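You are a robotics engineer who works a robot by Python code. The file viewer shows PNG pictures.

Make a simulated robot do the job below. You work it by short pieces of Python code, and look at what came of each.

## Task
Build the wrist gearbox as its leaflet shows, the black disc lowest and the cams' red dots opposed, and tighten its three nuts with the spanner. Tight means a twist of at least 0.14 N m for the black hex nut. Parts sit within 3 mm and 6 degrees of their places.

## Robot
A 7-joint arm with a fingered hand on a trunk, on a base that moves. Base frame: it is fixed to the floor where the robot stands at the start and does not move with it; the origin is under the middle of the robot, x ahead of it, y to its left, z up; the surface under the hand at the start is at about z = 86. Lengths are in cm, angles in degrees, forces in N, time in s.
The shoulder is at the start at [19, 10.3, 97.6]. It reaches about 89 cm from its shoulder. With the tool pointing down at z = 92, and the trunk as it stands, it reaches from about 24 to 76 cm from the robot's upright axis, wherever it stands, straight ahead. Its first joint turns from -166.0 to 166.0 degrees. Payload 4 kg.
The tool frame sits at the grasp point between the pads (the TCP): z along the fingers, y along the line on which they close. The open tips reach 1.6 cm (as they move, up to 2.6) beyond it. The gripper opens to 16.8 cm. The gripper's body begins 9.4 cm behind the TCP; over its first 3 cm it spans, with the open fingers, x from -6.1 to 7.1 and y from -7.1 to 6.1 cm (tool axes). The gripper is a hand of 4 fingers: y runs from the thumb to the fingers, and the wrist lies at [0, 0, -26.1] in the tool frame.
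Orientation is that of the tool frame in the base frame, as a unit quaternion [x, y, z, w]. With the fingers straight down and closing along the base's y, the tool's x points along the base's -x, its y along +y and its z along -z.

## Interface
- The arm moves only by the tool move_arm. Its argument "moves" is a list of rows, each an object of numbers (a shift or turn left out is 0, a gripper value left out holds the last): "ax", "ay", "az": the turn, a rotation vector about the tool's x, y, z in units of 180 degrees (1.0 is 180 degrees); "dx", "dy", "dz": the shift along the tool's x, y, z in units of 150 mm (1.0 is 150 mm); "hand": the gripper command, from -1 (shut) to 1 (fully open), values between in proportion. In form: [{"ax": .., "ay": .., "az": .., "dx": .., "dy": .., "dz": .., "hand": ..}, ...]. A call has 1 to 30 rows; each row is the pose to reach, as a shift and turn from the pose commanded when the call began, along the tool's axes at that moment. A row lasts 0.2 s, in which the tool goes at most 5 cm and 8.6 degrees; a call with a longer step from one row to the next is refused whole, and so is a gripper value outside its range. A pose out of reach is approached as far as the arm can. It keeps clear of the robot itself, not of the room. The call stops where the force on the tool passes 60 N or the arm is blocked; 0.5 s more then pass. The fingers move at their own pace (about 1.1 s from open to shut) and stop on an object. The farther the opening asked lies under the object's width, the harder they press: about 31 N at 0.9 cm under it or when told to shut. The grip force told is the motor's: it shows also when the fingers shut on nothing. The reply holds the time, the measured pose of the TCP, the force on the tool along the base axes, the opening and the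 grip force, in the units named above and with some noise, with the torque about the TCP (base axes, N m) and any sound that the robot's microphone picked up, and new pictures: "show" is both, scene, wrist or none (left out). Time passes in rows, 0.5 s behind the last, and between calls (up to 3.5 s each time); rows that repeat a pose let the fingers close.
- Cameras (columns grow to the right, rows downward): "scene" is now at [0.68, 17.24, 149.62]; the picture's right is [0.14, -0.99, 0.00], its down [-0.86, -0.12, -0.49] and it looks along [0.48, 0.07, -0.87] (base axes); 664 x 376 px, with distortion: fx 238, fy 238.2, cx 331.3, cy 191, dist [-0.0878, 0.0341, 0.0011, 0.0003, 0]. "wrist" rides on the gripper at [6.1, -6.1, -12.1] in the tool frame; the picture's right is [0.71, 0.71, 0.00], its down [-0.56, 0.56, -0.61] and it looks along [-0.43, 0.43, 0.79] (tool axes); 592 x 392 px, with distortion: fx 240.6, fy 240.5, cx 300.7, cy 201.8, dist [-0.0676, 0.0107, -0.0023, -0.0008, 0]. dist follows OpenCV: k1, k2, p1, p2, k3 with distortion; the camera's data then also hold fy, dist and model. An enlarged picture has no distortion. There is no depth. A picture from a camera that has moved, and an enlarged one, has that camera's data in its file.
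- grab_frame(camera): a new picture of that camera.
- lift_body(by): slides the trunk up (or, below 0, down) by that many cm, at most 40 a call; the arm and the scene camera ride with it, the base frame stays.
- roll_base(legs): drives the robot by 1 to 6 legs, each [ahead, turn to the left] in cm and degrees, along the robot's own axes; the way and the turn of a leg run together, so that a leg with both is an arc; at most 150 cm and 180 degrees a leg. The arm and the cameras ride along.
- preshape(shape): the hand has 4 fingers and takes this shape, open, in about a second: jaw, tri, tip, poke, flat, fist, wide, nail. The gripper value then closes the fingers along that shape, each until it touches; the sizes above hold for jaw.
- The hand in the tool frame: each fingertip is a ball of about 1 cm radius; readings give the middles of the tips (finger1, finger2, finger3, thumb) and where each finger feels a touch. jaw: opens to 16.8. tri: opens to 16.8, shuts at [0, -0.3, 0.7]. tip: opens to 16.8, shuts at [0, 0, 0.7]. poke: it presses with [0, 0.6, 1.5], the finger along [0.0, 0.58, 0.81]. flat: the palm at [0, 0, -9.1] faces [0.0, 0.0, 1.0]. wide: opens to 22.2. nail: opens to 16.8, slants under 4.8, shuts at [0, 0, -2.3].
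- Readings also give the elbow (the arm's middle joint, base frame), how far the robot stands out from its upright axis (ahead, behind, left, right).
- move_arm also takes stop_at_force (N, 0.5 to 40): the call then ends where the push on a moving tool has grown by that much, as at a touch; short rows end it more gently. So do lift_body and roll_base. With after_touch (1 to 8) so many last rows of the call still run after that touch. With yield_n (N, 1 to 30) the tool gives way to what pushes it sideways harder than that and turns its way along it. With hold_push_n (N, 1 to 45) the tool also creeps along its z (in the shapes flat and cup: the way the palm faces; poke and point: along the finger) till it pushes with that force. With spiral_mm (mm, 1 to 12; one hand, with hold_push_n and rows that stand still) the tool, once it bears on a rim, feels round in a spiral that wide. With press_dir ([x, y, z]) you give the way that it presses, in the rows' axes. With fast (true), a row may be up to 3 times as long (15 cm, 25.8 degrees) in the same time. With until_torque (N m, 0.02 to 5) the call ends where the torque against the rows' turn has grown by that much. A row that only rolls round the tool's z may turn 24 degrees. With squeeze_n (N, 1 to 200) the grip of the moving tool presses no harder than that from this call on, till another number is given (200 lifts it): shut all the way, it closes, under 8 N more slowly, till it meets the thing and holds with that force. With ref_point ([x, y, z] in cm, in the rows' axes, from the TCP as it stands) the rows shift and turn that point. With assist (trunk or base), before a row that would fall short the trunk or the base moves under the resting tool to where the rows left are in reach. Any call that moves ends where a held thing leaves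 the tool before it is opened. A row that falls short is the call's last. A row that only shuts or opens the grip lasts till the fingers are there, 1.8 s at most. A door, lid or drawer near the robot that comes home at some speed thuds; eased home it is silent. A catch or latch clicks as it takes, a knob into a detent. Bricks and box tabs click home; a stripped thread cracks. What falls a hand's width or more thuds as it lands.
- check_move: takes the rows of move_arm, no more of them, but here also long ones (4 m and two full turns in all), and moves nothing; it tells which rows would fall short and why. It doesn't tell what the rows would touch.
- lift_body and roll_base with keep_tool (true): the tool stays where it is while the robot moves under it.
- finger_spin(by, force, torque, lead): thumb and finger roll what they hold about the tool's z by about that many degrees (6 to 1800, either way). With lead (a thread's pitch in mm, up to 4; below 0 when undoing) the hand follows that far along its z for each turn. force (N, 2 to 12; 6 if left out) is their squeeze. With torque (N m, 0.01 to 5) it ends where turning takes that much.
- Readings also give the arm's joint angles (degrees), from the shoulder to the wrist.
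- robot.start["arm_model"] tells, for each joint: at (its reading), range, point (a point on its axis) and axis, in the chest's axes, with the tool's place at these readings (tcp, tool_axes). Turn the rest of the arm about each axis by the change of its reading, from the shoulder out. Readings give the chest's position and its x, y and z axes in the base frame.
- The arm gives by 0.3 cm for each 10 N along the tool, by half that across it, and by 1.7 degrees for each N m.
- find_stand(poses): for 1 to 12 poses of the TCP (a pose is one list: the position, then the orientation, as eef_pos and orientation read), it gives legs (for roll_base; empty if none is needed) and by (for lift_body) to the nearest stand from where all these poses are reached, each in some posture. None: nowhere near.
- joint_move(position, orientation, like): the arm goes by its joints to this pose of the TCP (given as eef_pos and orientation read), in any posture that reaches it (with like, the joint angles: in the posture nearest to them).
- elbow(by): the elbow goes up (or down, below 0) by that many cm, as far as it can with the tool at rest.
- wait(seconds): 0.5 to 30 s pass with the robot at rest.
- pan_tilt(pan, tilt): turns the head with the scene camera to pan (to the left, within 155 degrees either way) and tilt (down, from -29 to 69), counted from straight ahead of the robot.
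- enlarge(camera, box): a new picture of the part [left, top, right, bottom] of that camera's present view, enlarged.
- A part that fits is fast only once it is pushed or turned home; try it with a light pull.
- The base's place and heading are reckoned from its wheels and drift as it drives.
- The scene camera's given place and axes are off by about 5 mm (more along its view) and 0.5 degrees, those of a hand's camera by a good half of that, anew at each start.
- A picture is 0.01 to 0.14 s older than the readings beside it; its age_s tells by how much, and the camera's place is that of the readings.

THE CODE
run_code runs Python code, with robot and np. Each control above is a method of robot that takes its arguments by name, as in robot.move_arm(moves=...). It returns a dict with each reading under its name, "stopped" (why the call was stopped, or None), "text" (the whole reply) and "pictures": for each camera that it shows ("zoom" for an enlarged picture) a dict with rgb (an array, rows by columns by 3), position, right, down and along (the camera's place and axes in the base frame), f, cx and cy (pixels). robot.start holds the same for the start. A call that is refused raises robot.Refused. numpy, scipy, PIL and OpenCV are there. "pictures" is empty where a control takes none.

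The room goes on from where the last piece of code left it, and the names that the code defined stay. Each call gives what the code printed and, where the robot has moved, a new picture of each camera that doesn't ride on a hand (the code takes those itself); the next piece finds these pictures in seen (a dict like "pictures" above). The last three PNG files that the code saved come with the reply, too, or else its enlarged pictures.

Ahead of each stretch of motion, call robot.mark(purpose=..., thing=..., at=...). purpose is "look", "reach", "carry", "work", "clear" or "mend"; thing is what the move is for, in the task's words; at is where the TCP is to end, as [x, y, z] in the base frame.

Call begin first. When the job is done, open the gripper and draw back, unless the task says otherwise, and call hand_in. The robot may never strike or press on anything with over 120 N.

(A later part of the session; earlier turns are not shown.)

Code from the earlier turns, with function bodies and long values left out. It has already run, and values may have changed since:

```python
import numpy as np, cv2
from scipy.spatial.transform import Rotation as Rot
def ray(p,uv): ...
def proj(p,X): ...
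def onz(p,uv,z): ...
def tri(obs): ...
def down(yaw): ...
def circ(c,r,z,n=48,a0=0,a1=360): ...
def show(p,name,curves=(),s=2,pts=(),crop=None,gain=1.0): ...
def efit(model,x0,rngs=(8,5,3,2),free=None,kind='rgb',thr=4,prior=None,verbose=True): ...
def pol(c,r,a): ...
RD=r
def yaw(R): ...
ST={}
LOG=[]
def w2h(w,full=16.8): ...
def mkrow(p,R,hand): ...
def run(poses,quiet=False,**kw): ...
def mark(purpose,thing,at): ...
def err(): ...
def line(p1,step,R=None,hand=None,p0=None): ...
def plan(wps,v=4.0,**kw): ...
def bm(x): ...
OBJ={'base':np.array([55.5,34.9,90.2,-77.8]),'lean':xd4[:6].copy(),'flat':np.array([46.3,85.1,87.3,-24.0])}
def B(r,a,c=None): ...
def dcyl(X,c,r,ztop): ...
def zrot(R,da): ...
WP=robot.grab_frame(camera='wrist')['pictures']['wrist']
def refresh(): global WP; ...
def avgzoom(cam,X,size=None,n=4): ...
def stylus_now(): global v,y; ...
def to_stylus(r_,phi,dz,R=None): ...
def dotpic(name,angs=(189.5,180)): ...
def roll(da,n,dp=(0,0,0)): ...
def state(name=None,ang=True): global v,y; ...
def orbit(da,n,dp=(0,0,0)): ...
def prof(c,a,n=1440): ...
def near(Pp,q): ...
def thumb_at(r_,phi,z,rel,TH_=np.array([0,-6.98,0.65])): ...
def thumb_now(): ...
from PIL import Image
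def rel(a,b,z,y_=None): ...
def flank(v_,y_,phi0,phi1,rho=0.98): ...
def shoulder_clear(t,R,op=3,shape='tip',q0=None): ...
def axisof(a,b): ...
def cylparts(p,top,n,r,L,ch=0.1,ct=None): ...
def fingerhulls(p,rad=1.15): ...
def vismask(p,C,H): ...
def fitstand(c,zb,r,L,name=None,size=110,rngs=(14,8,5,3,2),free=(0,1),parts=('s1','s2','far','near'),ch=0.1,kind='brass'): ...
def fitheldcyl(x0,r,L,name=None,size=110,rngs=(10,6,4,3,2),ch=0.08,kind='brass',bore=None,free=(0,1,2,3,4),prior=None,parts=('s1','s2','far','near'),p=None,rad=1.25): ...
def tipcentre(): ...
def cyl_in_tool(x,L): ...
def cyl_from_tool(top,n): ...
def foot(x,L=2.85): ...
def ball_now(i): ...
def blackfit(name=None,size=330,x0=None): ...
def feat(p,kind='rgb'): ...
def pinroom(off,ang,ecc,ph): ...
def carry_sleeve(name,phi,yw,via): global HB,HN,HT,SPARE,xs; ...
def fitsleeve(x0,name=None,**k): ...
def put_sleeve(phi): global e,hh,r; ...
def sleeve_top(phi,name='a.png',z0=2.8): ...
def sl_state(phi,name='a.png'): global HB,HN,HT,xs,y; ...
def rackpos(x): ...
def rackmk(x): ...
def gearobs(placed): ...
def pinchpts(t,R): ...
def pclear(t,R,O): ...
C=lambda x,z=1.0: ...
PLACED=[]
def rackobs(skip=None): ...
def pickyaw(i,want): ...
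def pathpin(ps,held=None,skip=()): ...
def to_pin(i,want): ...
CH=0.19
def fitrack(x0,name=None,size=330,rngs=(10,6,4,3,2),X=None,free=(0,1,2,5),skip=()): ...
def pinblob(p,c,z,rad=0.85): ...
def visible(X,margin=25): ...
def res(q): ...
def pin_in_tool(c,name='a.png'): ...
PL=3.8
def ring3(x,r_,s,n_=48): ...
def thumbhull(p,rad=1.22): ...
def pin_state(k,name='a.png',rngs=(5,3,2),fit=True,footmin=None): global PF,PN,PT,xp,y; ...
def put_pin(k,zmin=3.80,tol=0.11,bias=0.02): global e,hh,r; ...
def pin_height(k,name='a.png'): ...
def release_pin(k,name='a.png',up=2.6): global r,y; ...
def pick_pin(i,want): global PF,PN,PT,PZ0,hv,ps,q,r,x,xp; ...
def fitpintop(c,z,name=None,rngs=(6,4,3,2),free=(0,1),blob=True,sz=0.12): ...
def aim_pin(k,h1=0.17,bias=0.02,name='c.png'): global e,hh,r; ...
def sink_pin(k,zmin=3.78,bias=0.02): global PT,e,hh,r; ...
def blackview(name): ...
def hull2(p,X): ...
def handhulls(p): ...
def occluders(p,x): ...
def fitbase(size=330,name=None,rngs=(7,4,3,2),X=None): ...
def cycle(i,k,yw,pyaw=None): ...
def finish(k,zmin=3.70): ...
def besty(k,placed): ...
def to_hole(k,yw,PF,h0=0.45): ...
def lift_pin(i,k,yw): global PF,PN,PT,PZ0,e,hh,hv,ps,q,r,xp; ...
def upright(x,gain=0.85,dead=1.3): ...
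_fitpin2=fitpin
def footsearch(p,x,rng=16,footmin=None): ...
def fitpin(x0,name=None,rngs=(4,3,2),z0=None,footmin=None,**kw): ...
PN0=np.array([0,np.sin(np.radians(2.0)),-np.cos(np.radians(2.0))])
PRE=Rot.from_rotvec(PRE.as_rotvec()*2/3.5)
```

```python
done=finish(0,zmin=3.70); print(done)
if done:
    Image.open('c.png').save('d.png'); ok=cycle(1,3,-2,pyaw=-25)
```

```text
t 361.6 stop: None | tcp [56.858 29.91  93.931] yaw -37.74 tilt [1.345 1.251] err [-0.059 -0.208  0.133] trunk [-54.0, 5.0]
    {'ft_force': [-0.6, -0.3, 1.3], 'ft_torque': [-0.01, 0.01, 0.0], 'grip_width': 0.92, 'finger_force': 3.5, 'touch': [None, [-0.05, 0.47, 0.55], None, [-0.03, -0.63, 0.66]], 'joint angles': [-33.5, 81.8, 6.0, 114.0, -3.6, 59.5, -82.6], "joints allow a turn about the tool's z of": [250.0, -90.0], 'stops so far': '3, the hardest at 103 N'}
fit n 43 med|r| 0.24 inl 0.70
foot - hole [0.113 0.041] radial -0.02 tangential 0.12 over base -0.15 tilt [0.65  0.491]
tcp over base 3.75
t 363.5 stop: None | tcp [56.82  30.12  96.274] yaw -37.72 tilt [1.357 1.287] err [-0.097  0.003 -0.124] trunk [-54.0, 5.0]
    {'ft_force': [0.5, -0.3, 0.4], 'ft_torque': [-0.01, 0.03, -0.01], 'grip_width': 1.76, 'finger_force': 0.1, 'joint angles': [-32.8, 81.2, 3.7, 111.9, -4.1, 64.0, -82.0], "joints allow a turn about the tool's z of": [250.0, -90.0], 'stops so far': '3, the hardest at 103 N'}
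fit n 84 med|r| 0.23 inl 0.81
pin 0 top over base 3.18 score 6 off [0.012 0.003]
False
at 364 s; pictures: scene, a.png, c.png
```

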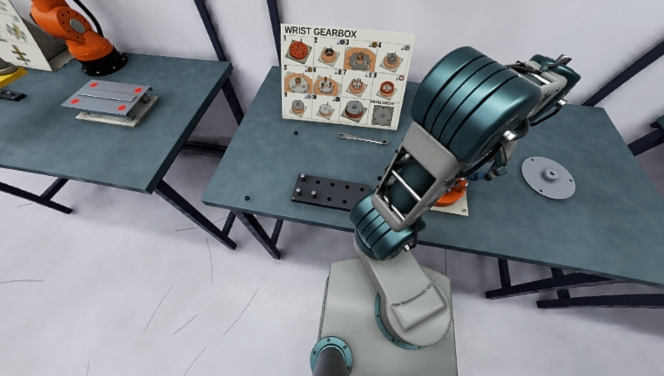

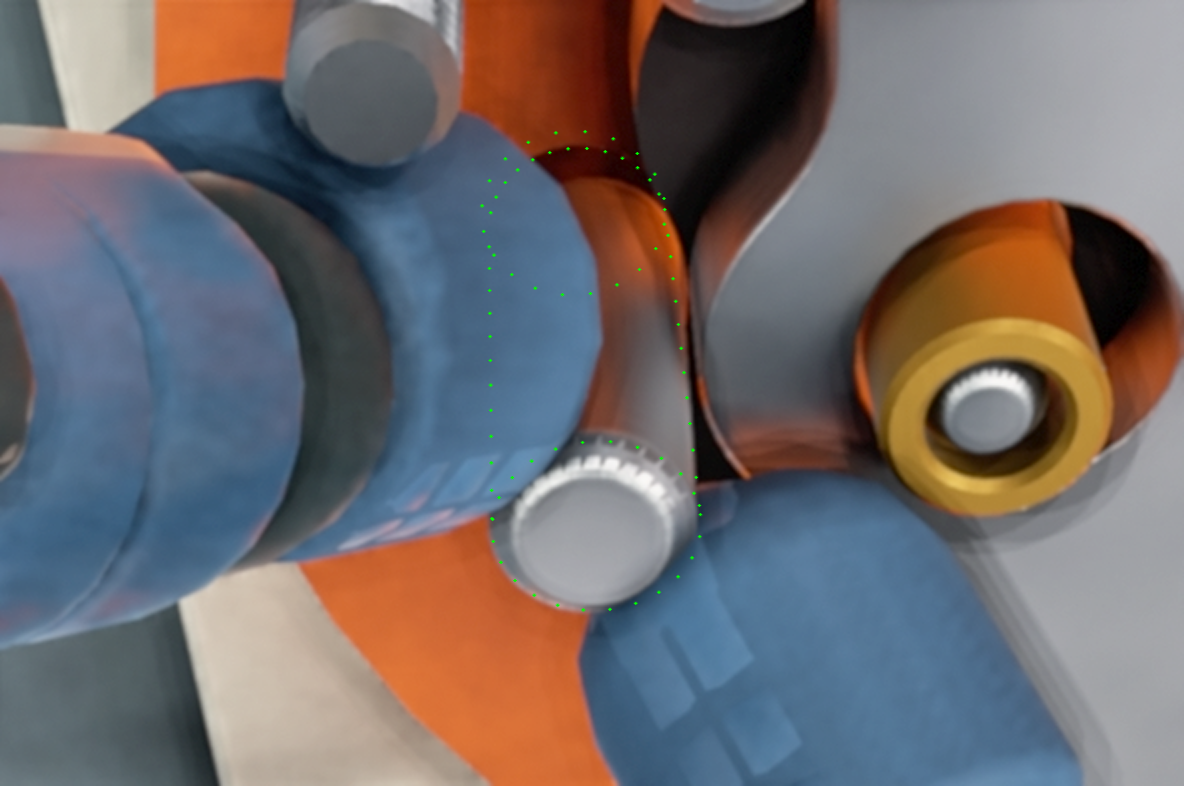

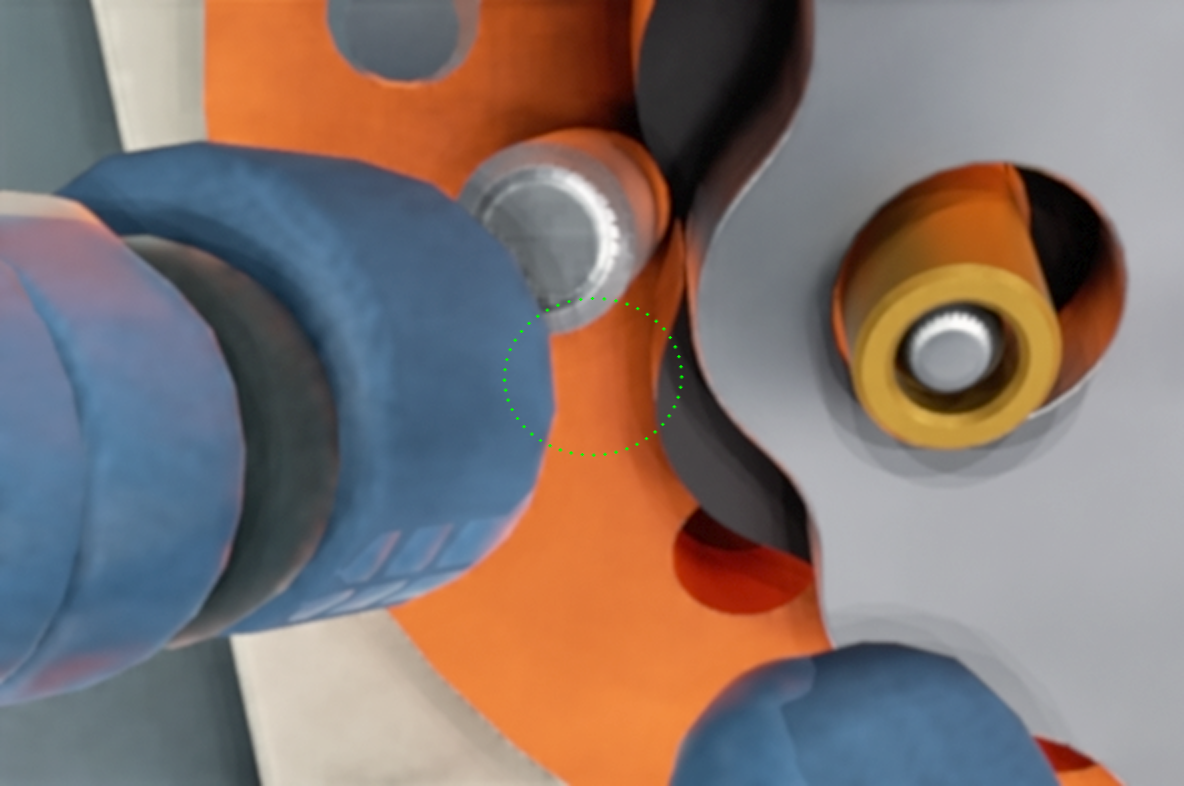

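```python
refresh(); y=fitbase(name='b.png'); OBJ['base']=y.copy(); print(y)
p=avgzoom('wrist',np.r_[B(5.5,0),y[2]+2.8],110,n=4); hole=B(5.5,0)
d=ray(p,[548/2,238/2])[0]; o=p['position']; f0=np.r_[hole,y[2]-0.15]
s=np.linspace(10,20,2001); X=o+np.outer(s,d); L_=np.linalg.norm(X-f0,axis=1); i=np.where(L_<3.7)[0][0]; top=X[i]; n=(top-f0)/np.linalg.norm(top-f0); print('top',top,'tilt %.1f'%np.degrees(np.arccos(n[2])),'toward phi %.0f'%((np.degrees(np.arctan2(n[1],n[0]))-y[3])%360))
x0=np.r_[f0+n*3.8,np.degrees(np.arctan(n[:2]/n[2]))]; H=thumbhull(p)
def mk0(x):
    cp=cylparts(p,x[:3],axisof(*x[3:5]),0.6,PL,CH); return [(p,ring3(x,0.6,CH),True),(p,ring3(x,0.41,0,24),True),(p,cp['near'],False),(p,cp['s1'],False),(p,cp['s2'],False)]
ms=[vismask(p,m[1],H) for m in mk0(x0)]; mk=lambda x:[m+(k,) for m,k in zip(mk0(x),ms)]
xt=efit(mk,x0,rngs=(5,3,2),thr=1,prior=lambda x:np.r_[(foot(x,PL)-f0)/[0.1,0.1,0.05]*0.5]); n=axisof(*xt[3:5])
print(xt,'foot',foot(xt,PL)-np.r_[hole,y[2]],'tilt %.1f'%np.degrees(np.arccos(n[2])),'toward phi %.0f'%((np.degrees(np.arctan2(n[1],n[0]))-y[3])%360))
show(p,'a.png',[m[1][m[3]] for m in mk(xt)]+[circ(hole,0.62,y[2],24)],gain=1.3)
t,R=ST['M']; print('thumb',t+R.apply(RD['fingertips'][3]),'dist to top',np.linalg.norm(t+R.apply(RD['fingertips'][3])-xt[:3]),'stud',B(7.2,330))
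ps_=avgzoom('scene',np.r_[hole,92],60,n=3); show(ps_,'c.png',[],gain=1.3)
```

```text
fit n 82 med|r| 0.22 inl 0.82
[ 55.78   35.516  90.042 -77.866]
top [55.625 29.688 93.317] tilt 22.0 toward phi 277
fit n 123 med|r| 0.41 inl 0.71
[ 55.701  29.646  93.192 -21.827  -9.188] foot [ 0.161  0.071 -0.339] tilt 23.4 toward phi 280
thumb [55.706 28.625 95.443] dist to top 2.4722242983237632 stud [53.571 28.663]
at 364 s; pictures: b.png, a.png, c.png
```

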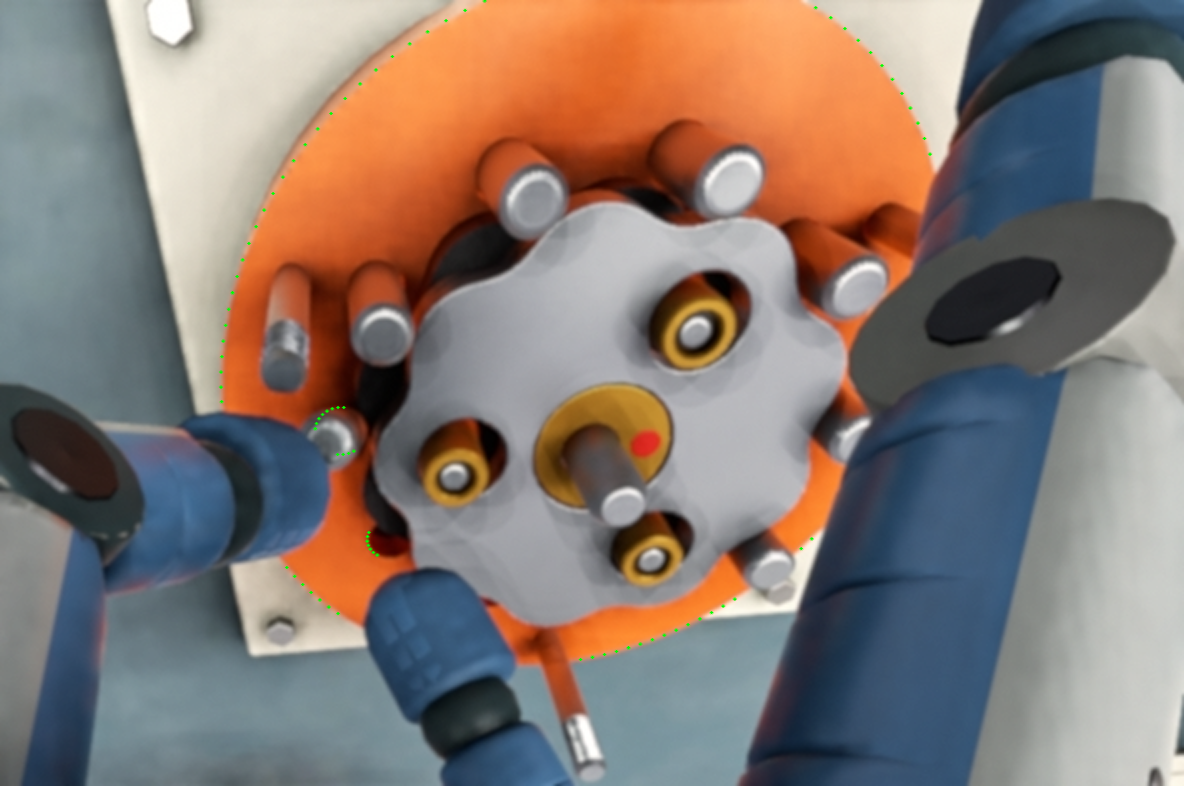

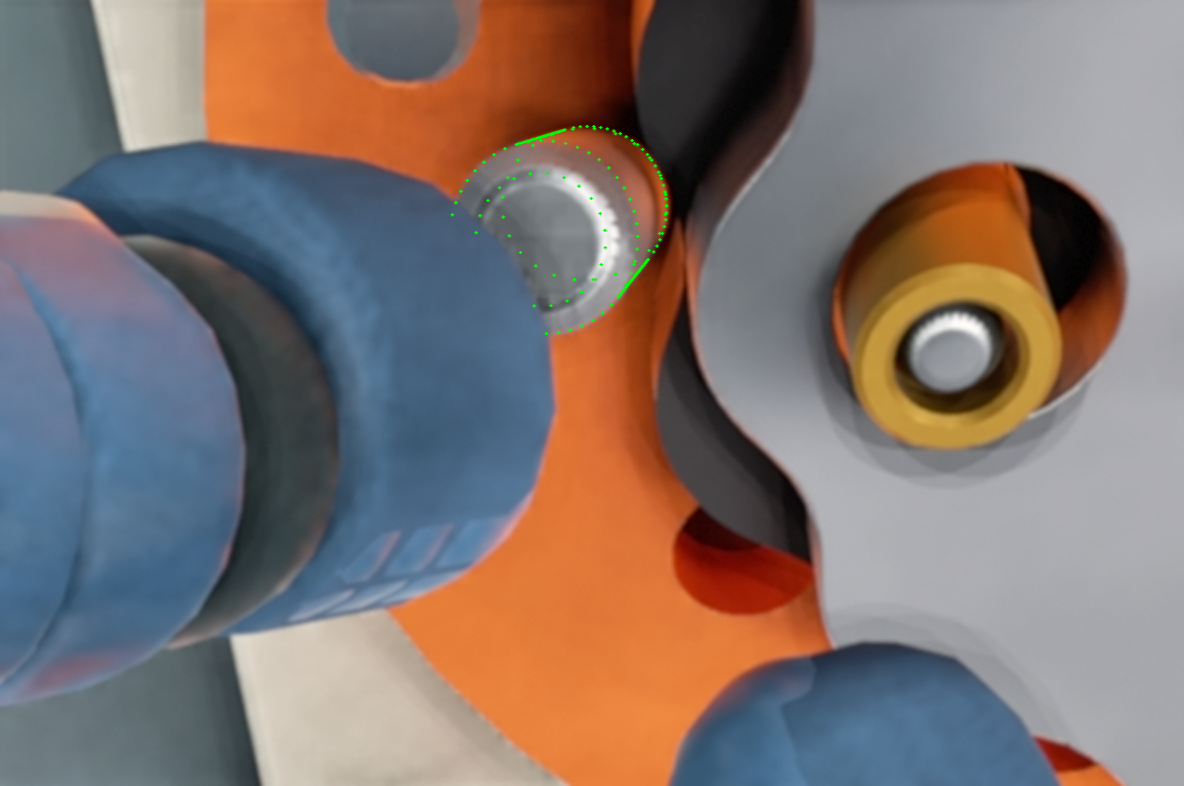

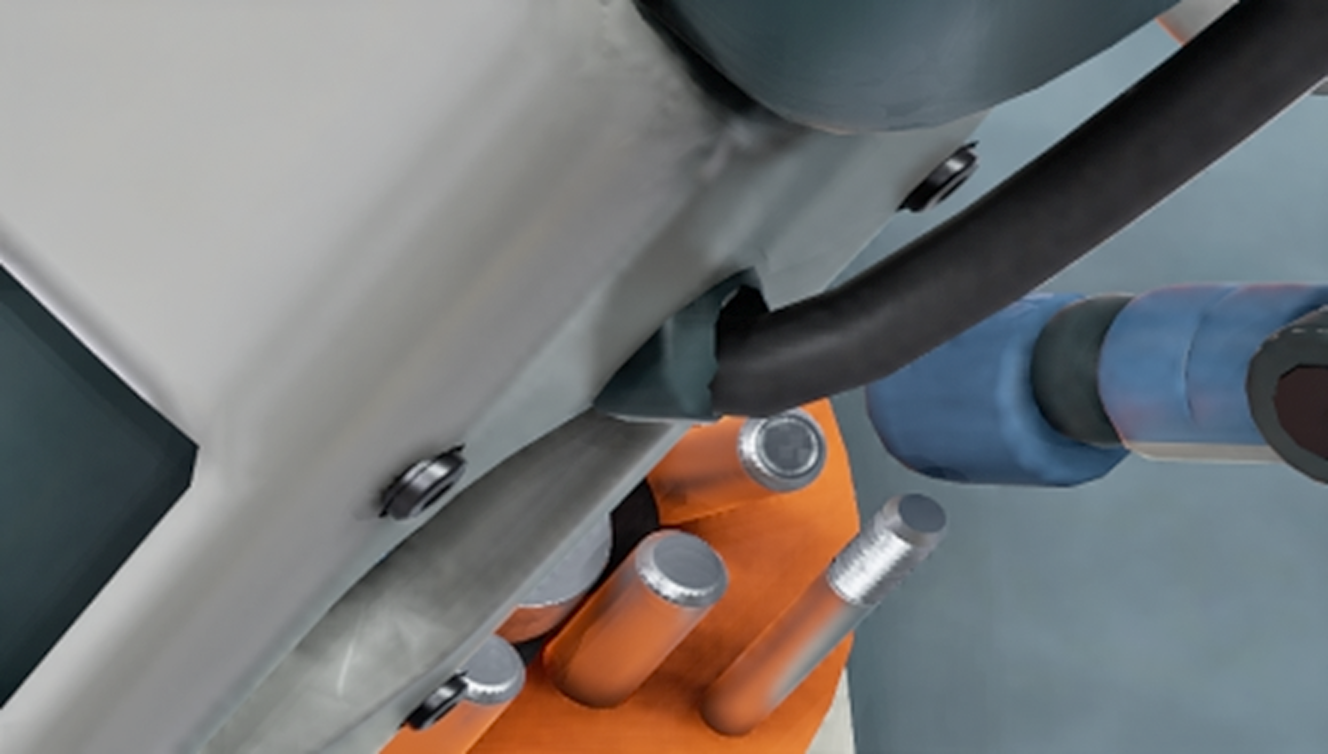

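```python
import inspect
refresh(); print(ST['M'][0],yaw(ST['M'][1]),RD['fingertips'],RD['grip_width'])
y=fitbase(); OBJ['base']=y.copy(); print(y, B(5.5,0), xt)
p=avgzoom('wrist',np.r_[B(5.5,0),y[2]+1.6],150,n=3); show(p,'a.png',gain=1.3)
ps_=avgzoom('scene',np.r_[B(3,0),y[2]+1.6],100,n=3); show(ps_,'b.png',gain=1.2)
show(WP,'c.png')
for k in range(10): print(k,B(5.5,36*k))
print([B(7.2,a) for a in (90,210,330)])
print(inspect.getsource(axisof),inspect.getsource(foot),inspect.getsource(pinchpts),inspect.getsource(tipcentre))
```

```text
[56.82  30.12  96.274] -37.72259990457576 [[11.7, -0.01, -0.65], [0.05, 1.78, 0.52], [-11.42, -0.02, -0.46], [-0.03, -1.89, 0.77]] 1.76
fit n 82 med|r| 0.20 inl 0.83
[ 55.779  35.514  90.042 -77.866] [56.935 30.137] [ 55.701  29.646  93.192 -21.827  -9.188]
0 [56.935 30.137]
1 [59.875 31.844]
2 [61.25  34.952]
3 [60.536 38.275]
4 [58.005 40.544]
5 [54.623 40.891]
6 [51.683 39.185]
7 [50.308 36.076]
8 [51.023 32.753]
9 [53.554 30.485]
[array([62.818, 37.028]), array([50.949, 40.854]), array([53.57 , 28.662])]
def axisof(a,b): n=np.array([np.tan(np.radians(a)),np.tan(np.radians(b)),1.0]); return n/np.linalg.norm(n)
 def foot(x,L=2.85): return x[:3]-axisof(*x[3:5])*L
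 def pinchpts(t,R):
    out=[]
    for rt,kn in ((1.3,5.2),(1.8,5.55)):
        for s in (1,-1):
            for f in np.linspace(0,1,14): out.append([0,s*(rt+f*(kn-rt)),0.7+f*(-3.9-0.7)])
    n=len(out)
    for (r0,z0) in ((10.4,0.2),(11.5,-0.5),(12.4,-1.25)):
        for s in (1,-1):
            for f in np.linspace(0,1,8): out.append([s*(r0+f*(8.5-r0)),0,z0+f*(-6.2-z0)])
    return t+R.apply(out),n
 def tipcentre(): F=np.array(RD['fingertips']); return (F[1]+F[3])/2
at 364 s; pictures: a.png, b.png, c.png
```

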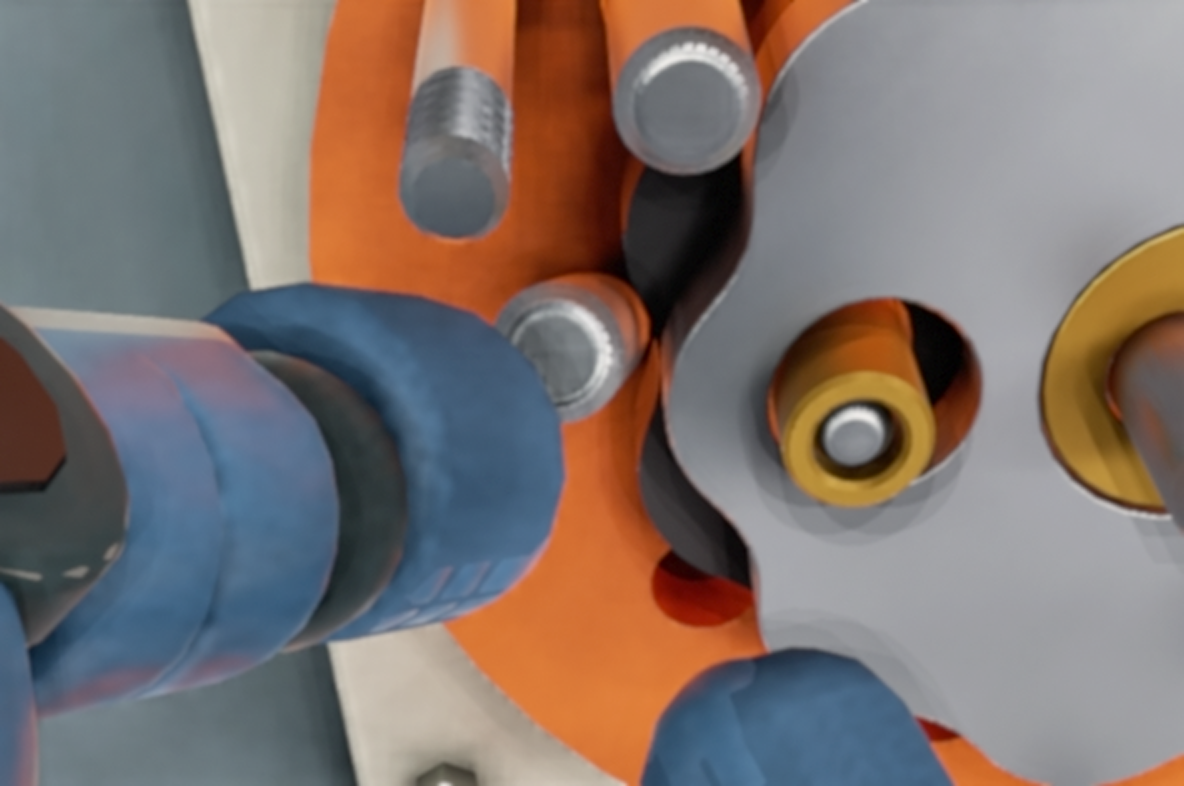

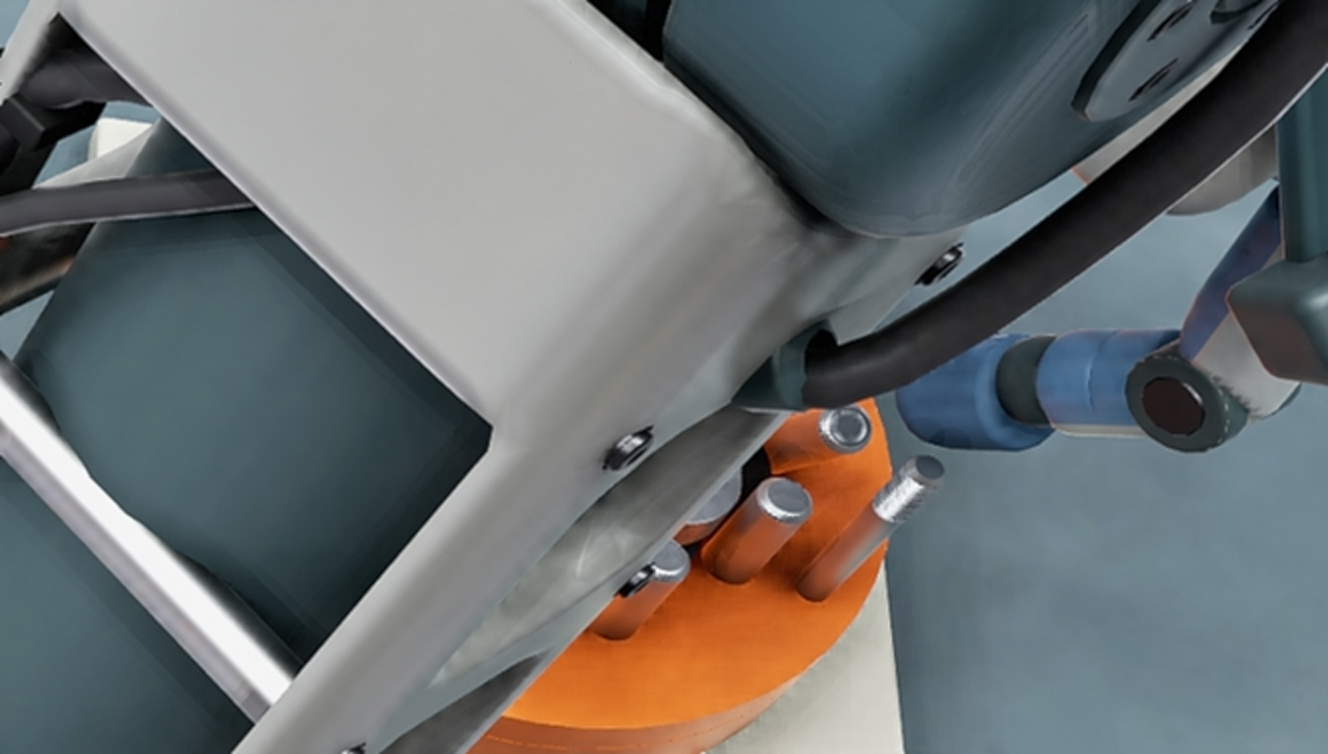

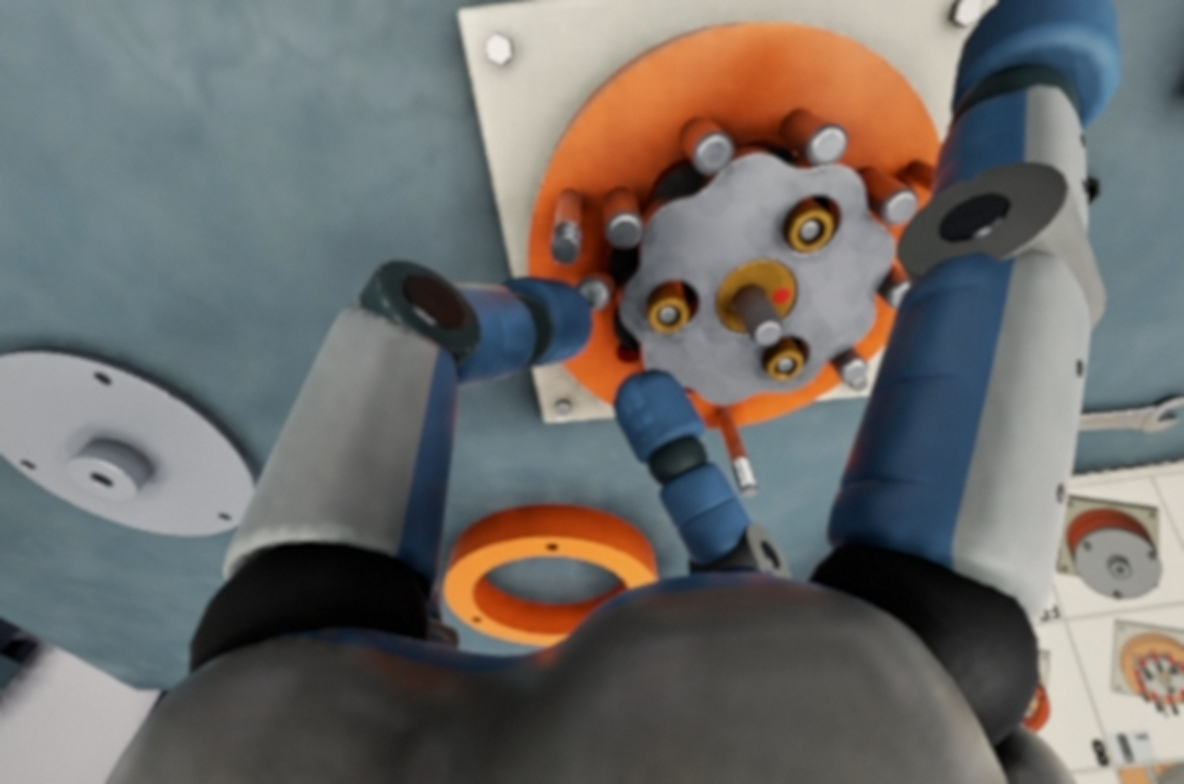

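```python
O=gearobs(PLACED); O.update(rackobs()); O['grey']=(B(0,0),4.9,y[2]+2); print({k:o for k,o in O.items() if k.startswith('sl')})
P=xt[:3].copy(); H0=B(5.5,0); u=(H0-P[:2]); print(np.linalg.norm(u)); u/=np.linalg.norm(u); print(np.degrees(np.arctan2(u[1],u[0])))
def ballclear(b,O):
    d={k:round(float(dcyl(np.array(b)[None],*o).min()-0.98),2) for k,o in O.items()}; return sorted(d.items(),key=lambda a:a[1])[:3]
for yw in (0,8,15,22,30):
    n=pol((0,0),1,yw+90)
    for s,w in ((-0.1,1.75),(0.3,1.4),(0.75,1.33)):
        c=P[:2]+s*u
        print(yw,s,w,ballclear(np.r_[c+w*n,93.15],O),ballclear(np.r_[c-w*n,93.15],O)[:1])
    R=down(yw); print('  sh',shoulder_clear(np.r_[P[:2],93.85],R,2), pclear(np.r_[P[:2],93.85],R,O))
print(PRE.as_rotvec()*57.3, w2h(1.5),w2h(0.7),ST['hand'])
```

```text
{'sl240': (array([52.793, 36.268]), 0.7, np.float64(92.83834286573463)), 'sl120': (array([58.091, 37.471]), 0.7, np.float64(92.81708875072412)), 'sl0': (array([56.602, 32.338]), 0.7, np.float64(92.85895924186482))}
1.32888585364278
21.68960886091197
0 -0.1 1.75 [('sl0', -0.23), ('grey', 0.13), ('pin9', 0.68)] [('stud2', 0.81)]
0 0.3 1.4 [('sl0', -0.28), ('grey', 0.13), ('pin9', 0.96)] [('stud2', 1.05)]
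0 0.75 1.33 [('sl0', -0.48), ('grey', 0.13), ('pin9', 1.38)] [('grey', 1.35)]
  sh (22.5, array([ -33.,   81.,    4.,  116.,   -0.,   59., -123.])) (-0.36, 'sl0')
8 -0.1 1.75 [('sl0', -0.04), ('grey', 0.13), ('pin9', 0.45)] [('stud2', 1.03)]
8 0.3 1.4 [('sl0', -0.18), ('grey', 0.13), ('pin9', 0.77)] [('stud2', 1.24)]
8 0.75 1.33 [('sl0', -0.43), ('grey', 0.13), ('pin9', 1.2)] [('grey', 1.35)]
  sh (23.9, array([ -33.,   80.,    4.,  116.,   -0.,   59., -131.])) (-0.18, 'sl0')
15 -0.1 1.75 [('grey', 0.13), ('sl0', 0.14), ('pin9', 0.25)] [('stud2', 1.22)]
15 0.3 1.4 [('sl0', -0.06), ('grey', 0.13), ('pin9', 0.6)] [('stud2', 1.4)]
15 0.75 1.33 [('sl0', -0.35), ('grey', 0.13), ('pin9', 1.04)] [('grey', 1.34)]
  sh (25.2, array([ -33.,   80.,    4.,  117.,   -0.,   59., -138.])) (0.01, 'sl0')
22 -0.1 1.75 [('pin9', 0.05), ('grey', 0.13), ('sl0', 0.34)] [('stud2', 1.4)]
22 0.3 1.4 [('sl0', 0.08), ('grey', 0.13), ('pin9', 0.43)] [('grey', 1.48)]
22 0.75 1.33 [('sl0', -0.24), ('grey', 0.13), ('pin9', 0.88)] [('grey', 1.32)]
  sh (26.6, array([ -32.,   80.,    4.,  117.,   -0.,   59., -145.])) (0.11, 'grey')
30 -0.1 1.75 [('pin9', -0.18), ('grey', 0.13), ('sl0', 0.58)] [('stud2', 1.59)]
30 0.3 1.4 [('grey', 0.13), ('pin9', 0.25), ('sl0', 0.26)] [('grey', 1.42)]
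30 0.75 1.33 [('sl0', -0.1), ('grey', 0.13), ('pin9', 0.7)] [('grey', 1.28)]
  sh (26.8, array([ -32.,   80.,    4.,  117.,   -0.,   59., -153.])) (-0.11, 'pin9')
[-2. -0. -0.] -0.8214285714285714 -0.9166666666666666 -1.0
at 364 s; pictures: none, as the robot has not moved
```

```python
R1=down(20)*PRE; tc=tipcentre(); hv=np.r_[P[:2]-0.1*u,94.55]-R1.apply(tc)
p0=ST['CP'].copy(); Rm=down(-8)*PRE
ps=plan([(np.r_[p0[:2]*0.7+hv[:2]*0.3,96.2],Rm,w2h(1.45)),(hv,R1,w2h(1.45),1.2)],blend=0.4,v=2,w=8)
w,sh,_=pathpin(ps); print(robot.check_move(moves=[mkrow(*q_) for q_ in ps])['text'].split('\n')[0])
assert w>0.2
mark('mend','steel pin',hv-[0,0,1.4])
r=run(ps)
y=fitbase(); OBJ['base']=y.copy()
p=avgzoom('wrist',np.r_[P[:2],92.4],120,n=3); cp=cylparts(p,xt[:3],axisof(*xt[3:5]),0.6,PL,CH)
show(p,'a.png',[ring3(xt,0.6,CH)[::2],cp['s2'][::2],cp['s1'][::2],circ(B(5.5,0),0.62,y[2],20)],gain=1.3)
```

```text
11 rows; fingers (0.95, 'stud2', 0) shoulder 20.0 foot None
every row is in reach
t 366.1 stop: None | tcp [55.907 29.393 95.185] yaw 19.89 tilt [-0.789  2.17 ] err [ 0.301 -0.25  -0.011] trunk [-54.0, 5.0]
    {'ft_force': [-0.2, -0.4, 0.1], 'ft_torque': [-0.02, 0.0, 0.01], 'grip_width': 1.5, 'finger_force': 0.0, 'joint angles': [-29.2, 78.6, 3.1, 115.1, -2.9, 63.6, -141.9], "joints allow a turn about the tool's z of": [310.0, -30.0], 'stops so far': '3, the hardest at 103 N'}
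fit n 117 med|r| 0.13 inl 0.95
at 366 s; pictures: scene, a.png
```

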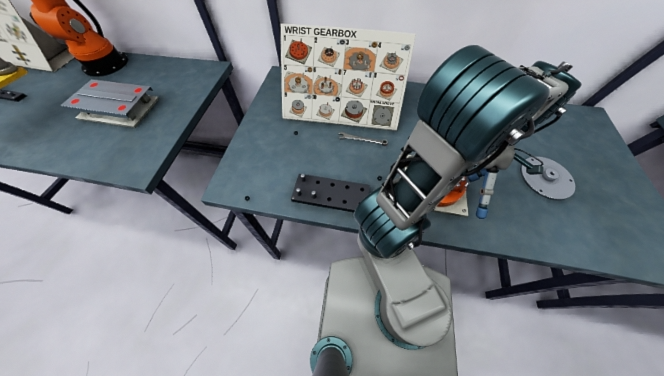

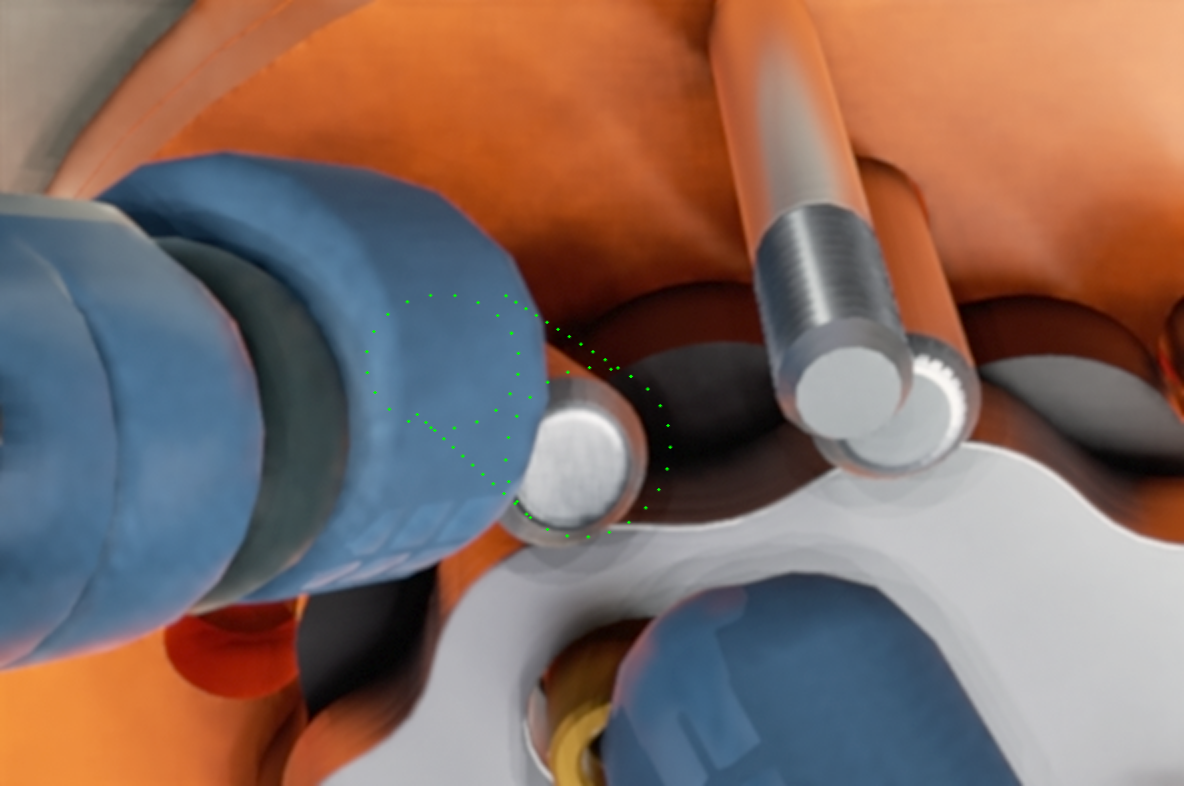

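```python
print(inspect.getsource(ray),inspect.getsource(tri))
t0_,R0_=LOG[-2][1]; t1_,R1_=ST['M']; co=R1_.inv().apply(p['position']-t1_); c0=t0_+R0_.apply(co)
d0=xt[:3]-c0; d0/=np.linalg.norm(d0)
# fit top in this view (xy at fixed z)
H=fingerhulls(p,1.05)
uv=np.array([575,468])/2
X1=onz(p,uv,93.2); print(X1)
d1=np.array(X1).ravel()[:3]-p['position']; d1/=np.linalg.norm(d1)
A=np.zeros((3,3)); b=np.zeros(3)
for c_,d_ in ((c0,d0),(p['position'],d1)):
    M_=np.eye(3)-np.outer(d_,d_); A+=M_; b+=M_@c_
X=np.linalg.solve(A,b); print(X,np.linalg.norm(np.cross(X-c0,d0)),y,B(5.5,0))
```

```text
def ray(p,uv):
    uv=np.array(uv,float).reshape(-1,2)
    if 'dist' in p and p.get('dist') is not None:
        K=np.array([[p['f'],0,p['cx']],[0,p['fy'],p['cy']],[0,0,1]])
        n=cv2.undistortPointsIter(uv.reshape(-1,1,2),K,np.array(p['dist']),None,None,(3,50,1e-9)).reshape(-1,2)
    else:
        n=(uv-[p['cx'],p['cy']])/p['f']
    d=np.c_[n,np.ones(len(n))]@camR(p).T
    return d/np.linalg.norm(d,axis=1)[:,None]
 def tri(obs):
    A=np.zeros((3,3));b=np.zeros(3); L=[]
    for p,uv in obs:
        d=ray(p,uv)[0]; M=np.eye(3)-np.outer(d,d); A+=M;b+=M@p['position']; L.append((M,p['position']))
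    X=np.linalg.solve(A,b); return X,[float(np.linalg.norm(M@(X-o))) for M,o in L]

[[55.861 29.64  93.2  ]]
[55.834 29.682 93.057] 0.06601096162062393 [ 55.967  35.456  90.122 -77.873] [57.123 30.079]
at 366 s; pictures: none, as the robot has not moved
```

```python
P=np.array([55.85,29.60,93.27]); H0=B(5.5,0); u=(H0-P[:2]); u/=np.linalg.norm(u); tc=tipcentre(); e0=err(); print(tc,u)
def bm(s,z,yw): R=down(yw)*PRE; return np.r_[P[:2]+s*u,y[2]+z]-R.apply(tc)-e0,R
a1,Ra=bm(-0.12,3.13,20)
mark('mend','steel pin',a1+e0)
r=run(line(a1,0.5,R=Ra),stop_at_force=5,squeeze_n=4); print(RD.get('touch'))
p=avgzoom('wrist',np.r_[P[:2],92.4],120,n=2); show(p,'a.png',pts=proj(p,np.array([ST['M'][0]+ST['M'][1].apply(tc),P])),gain=1.3)
print(ST['M'][0]+ST['M'][1].apply(tipcentre()))
```

```text
[-0.03  -0.035  0.68 ] [0.936 0.352]
t 367.1 stop: None | tcp [55.514 29.559 93.809] yaw 19.78 tilt [-0.633  1.992] err [ 0.11  -0.249 -0.135] trunk [-54.0, 5.0]
    {'ft_force': [0.4, -0.4, 0.1], 'ft_torque': [0.03, 0.01, 0.02], 'grip_width': 1.5, 'finger_force': 0.1, 'joint angles': [-29.7, 79.0, 3.7, 117.0, -2.6, 61.0, -141.9], "joints allow a turn about the tool's z of": [310.0, -30.0], 'stops so far': '3, the hardest at 103 N'}
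None
[55.547 29.56  93.128]
at 367 s; pictures: scene, a.png
```

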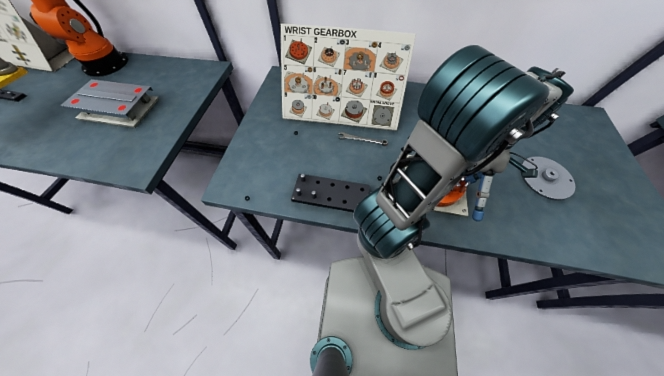

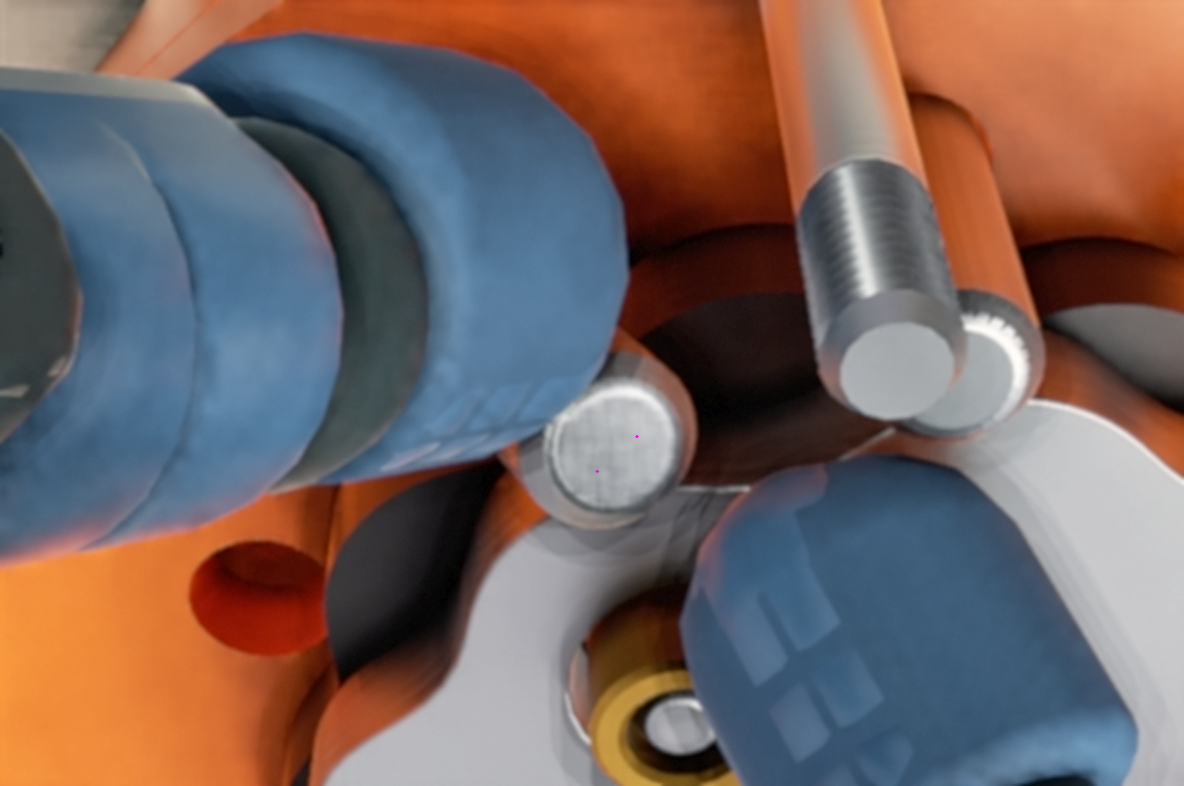

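```python
p0=ST['CP'].copy(); Rr=ST['CR']
def st(s,z,dy,w): return (p0+np.r_[s*u,z],zrot(dy)*Rr if callable(zrot) else None,w2h(w))
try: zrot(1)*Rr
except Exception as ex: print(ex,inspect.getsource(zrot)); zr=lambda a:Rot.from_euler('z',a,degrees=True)
zr=lambda a:Rot.from_euler('z',a,degrees=True)
ps=[(p0+np.r_[s*u,z],zr(dy)*Rr,w2h(w)) for s,z,dy,w in ((0.0,0,0,0.7),(0.15,0.06,1.5,0.7),(0.35,0.14,3.5,0.7),(0.55,0.2,5,0.7),(0.72,0.24,6,0.7))]
mark('mend','steel pin',ps[-1][0])
r=run(ps,stop_at_force=6,squeeze_n=4); print(RD.get('touch'))
y=fitbase(); OBJ['base']=y.copy(); z=pin_height(0,'a.png')
```

```text
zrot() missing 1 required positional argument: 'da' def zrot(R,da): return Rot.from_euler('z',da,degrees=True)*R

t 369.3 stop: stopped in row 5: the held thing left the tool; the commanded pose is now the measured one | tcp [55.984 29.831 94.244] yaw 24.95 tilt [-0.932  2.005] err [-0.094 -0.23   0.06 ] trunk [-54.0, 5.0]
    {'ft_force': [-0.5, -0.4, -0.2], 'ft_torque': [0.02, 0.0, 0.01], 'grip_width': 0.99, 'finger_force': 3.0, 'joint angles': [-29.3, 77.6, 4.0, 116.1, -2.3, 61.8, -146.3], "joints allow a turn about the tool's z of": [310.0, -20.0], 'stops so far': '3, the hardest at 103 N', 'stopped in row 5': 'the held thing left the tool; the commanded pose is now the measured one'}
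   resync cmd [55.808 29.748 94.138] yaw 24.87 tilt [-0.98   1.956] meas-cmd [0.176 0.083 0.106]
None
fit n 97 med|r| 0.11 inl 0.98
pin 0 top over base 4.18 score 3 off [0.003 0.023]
at 369 s; pictures: scene, a.png
```

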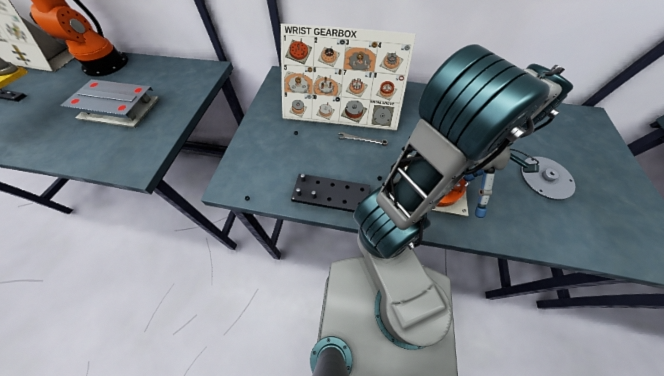

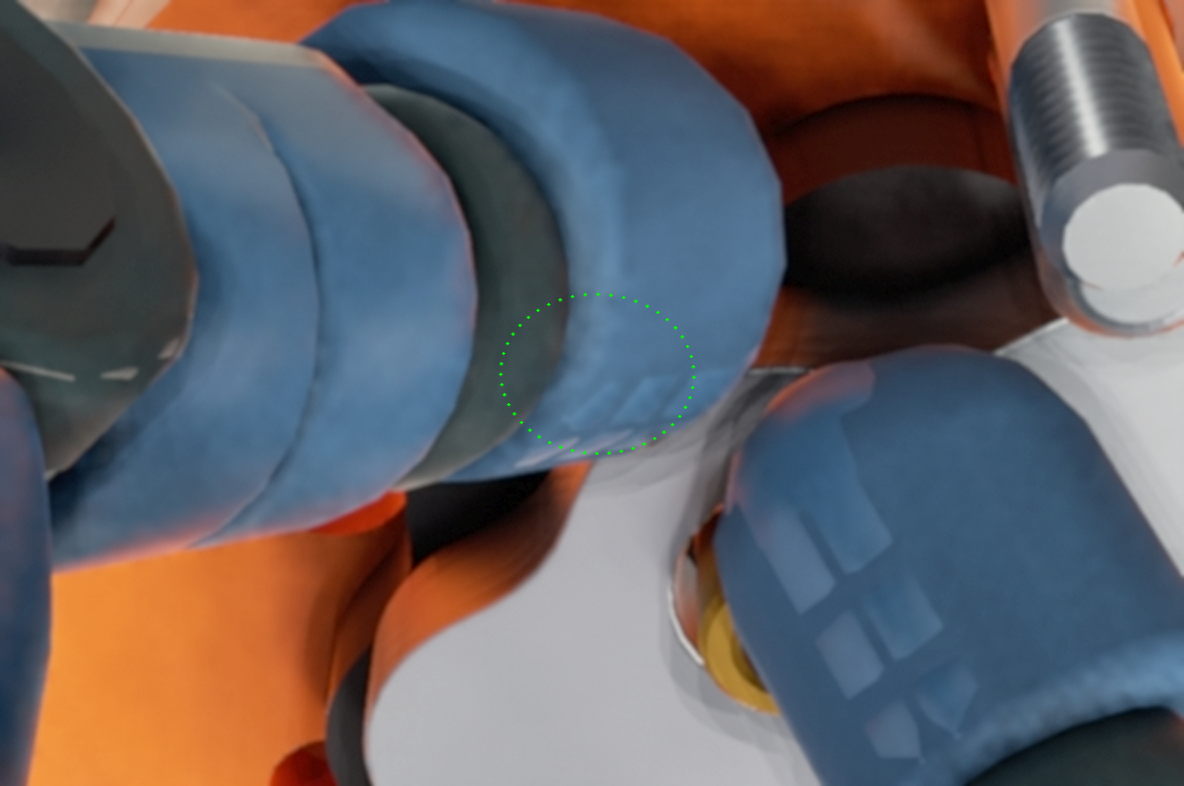

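```python
ps_=avgzoom('scene',np.r_[B(4.5,0),y[2]+1.6],100,n=3); show(ps_,'b.png',[circ(B(5.5,0),0.6,y[2]+2.8-CH,24),circ(B(5.5,324),0.6,y[2]+2.8-CH,24)],gain=1.2)
print(RD['text'])
```

```text
t: 369.3
eef_pos: [55.82, 29.82, 94.22]
orientation: [-0.217, 0.976, 0.019, -0.004]
ft_force: [-0.5, -0.4, -0.2]
ft_torque: [0.02, 0.0, 0.01]
grip_width: 0.99
finger_force: 3.0
shape: tip
fingertips: [[11.81, 0.05, -0.8], [0.03, 0.97, 0.52], [-11.94, 0.04, -0.79], [-0.02, -1.21, 0.46]]
joint angles: [-29.3, 77.6, 4.0, 116.1, -2.3, 61.8, -146.3]
elbow: [33.84, 43.3, 131.45]
joints allow a turn about the tool's z of: [310.0, -20.0]
trunk travel left (down, up): [-54.0, 5.0]
robot x, y, heading: [12.23, 32.88, 14.9]
stands out: [55.0, 26.1, 26.7, 26.7]
chest position: [11.83, 33.13, 105.54]
chest axes: [[0.9663, 0.2573, 0.0], [-0.2573, 0.9663, -0.0001], [0.0, 0.0001, 1.0]]
head pan, tilt: [7.8, 60.8]
stops so far: 3, the hardest at 103 N
stopped in row 5: the held thing left the tool; the commanded pose is now the measured one
at 369 s; pictures: b.png
```

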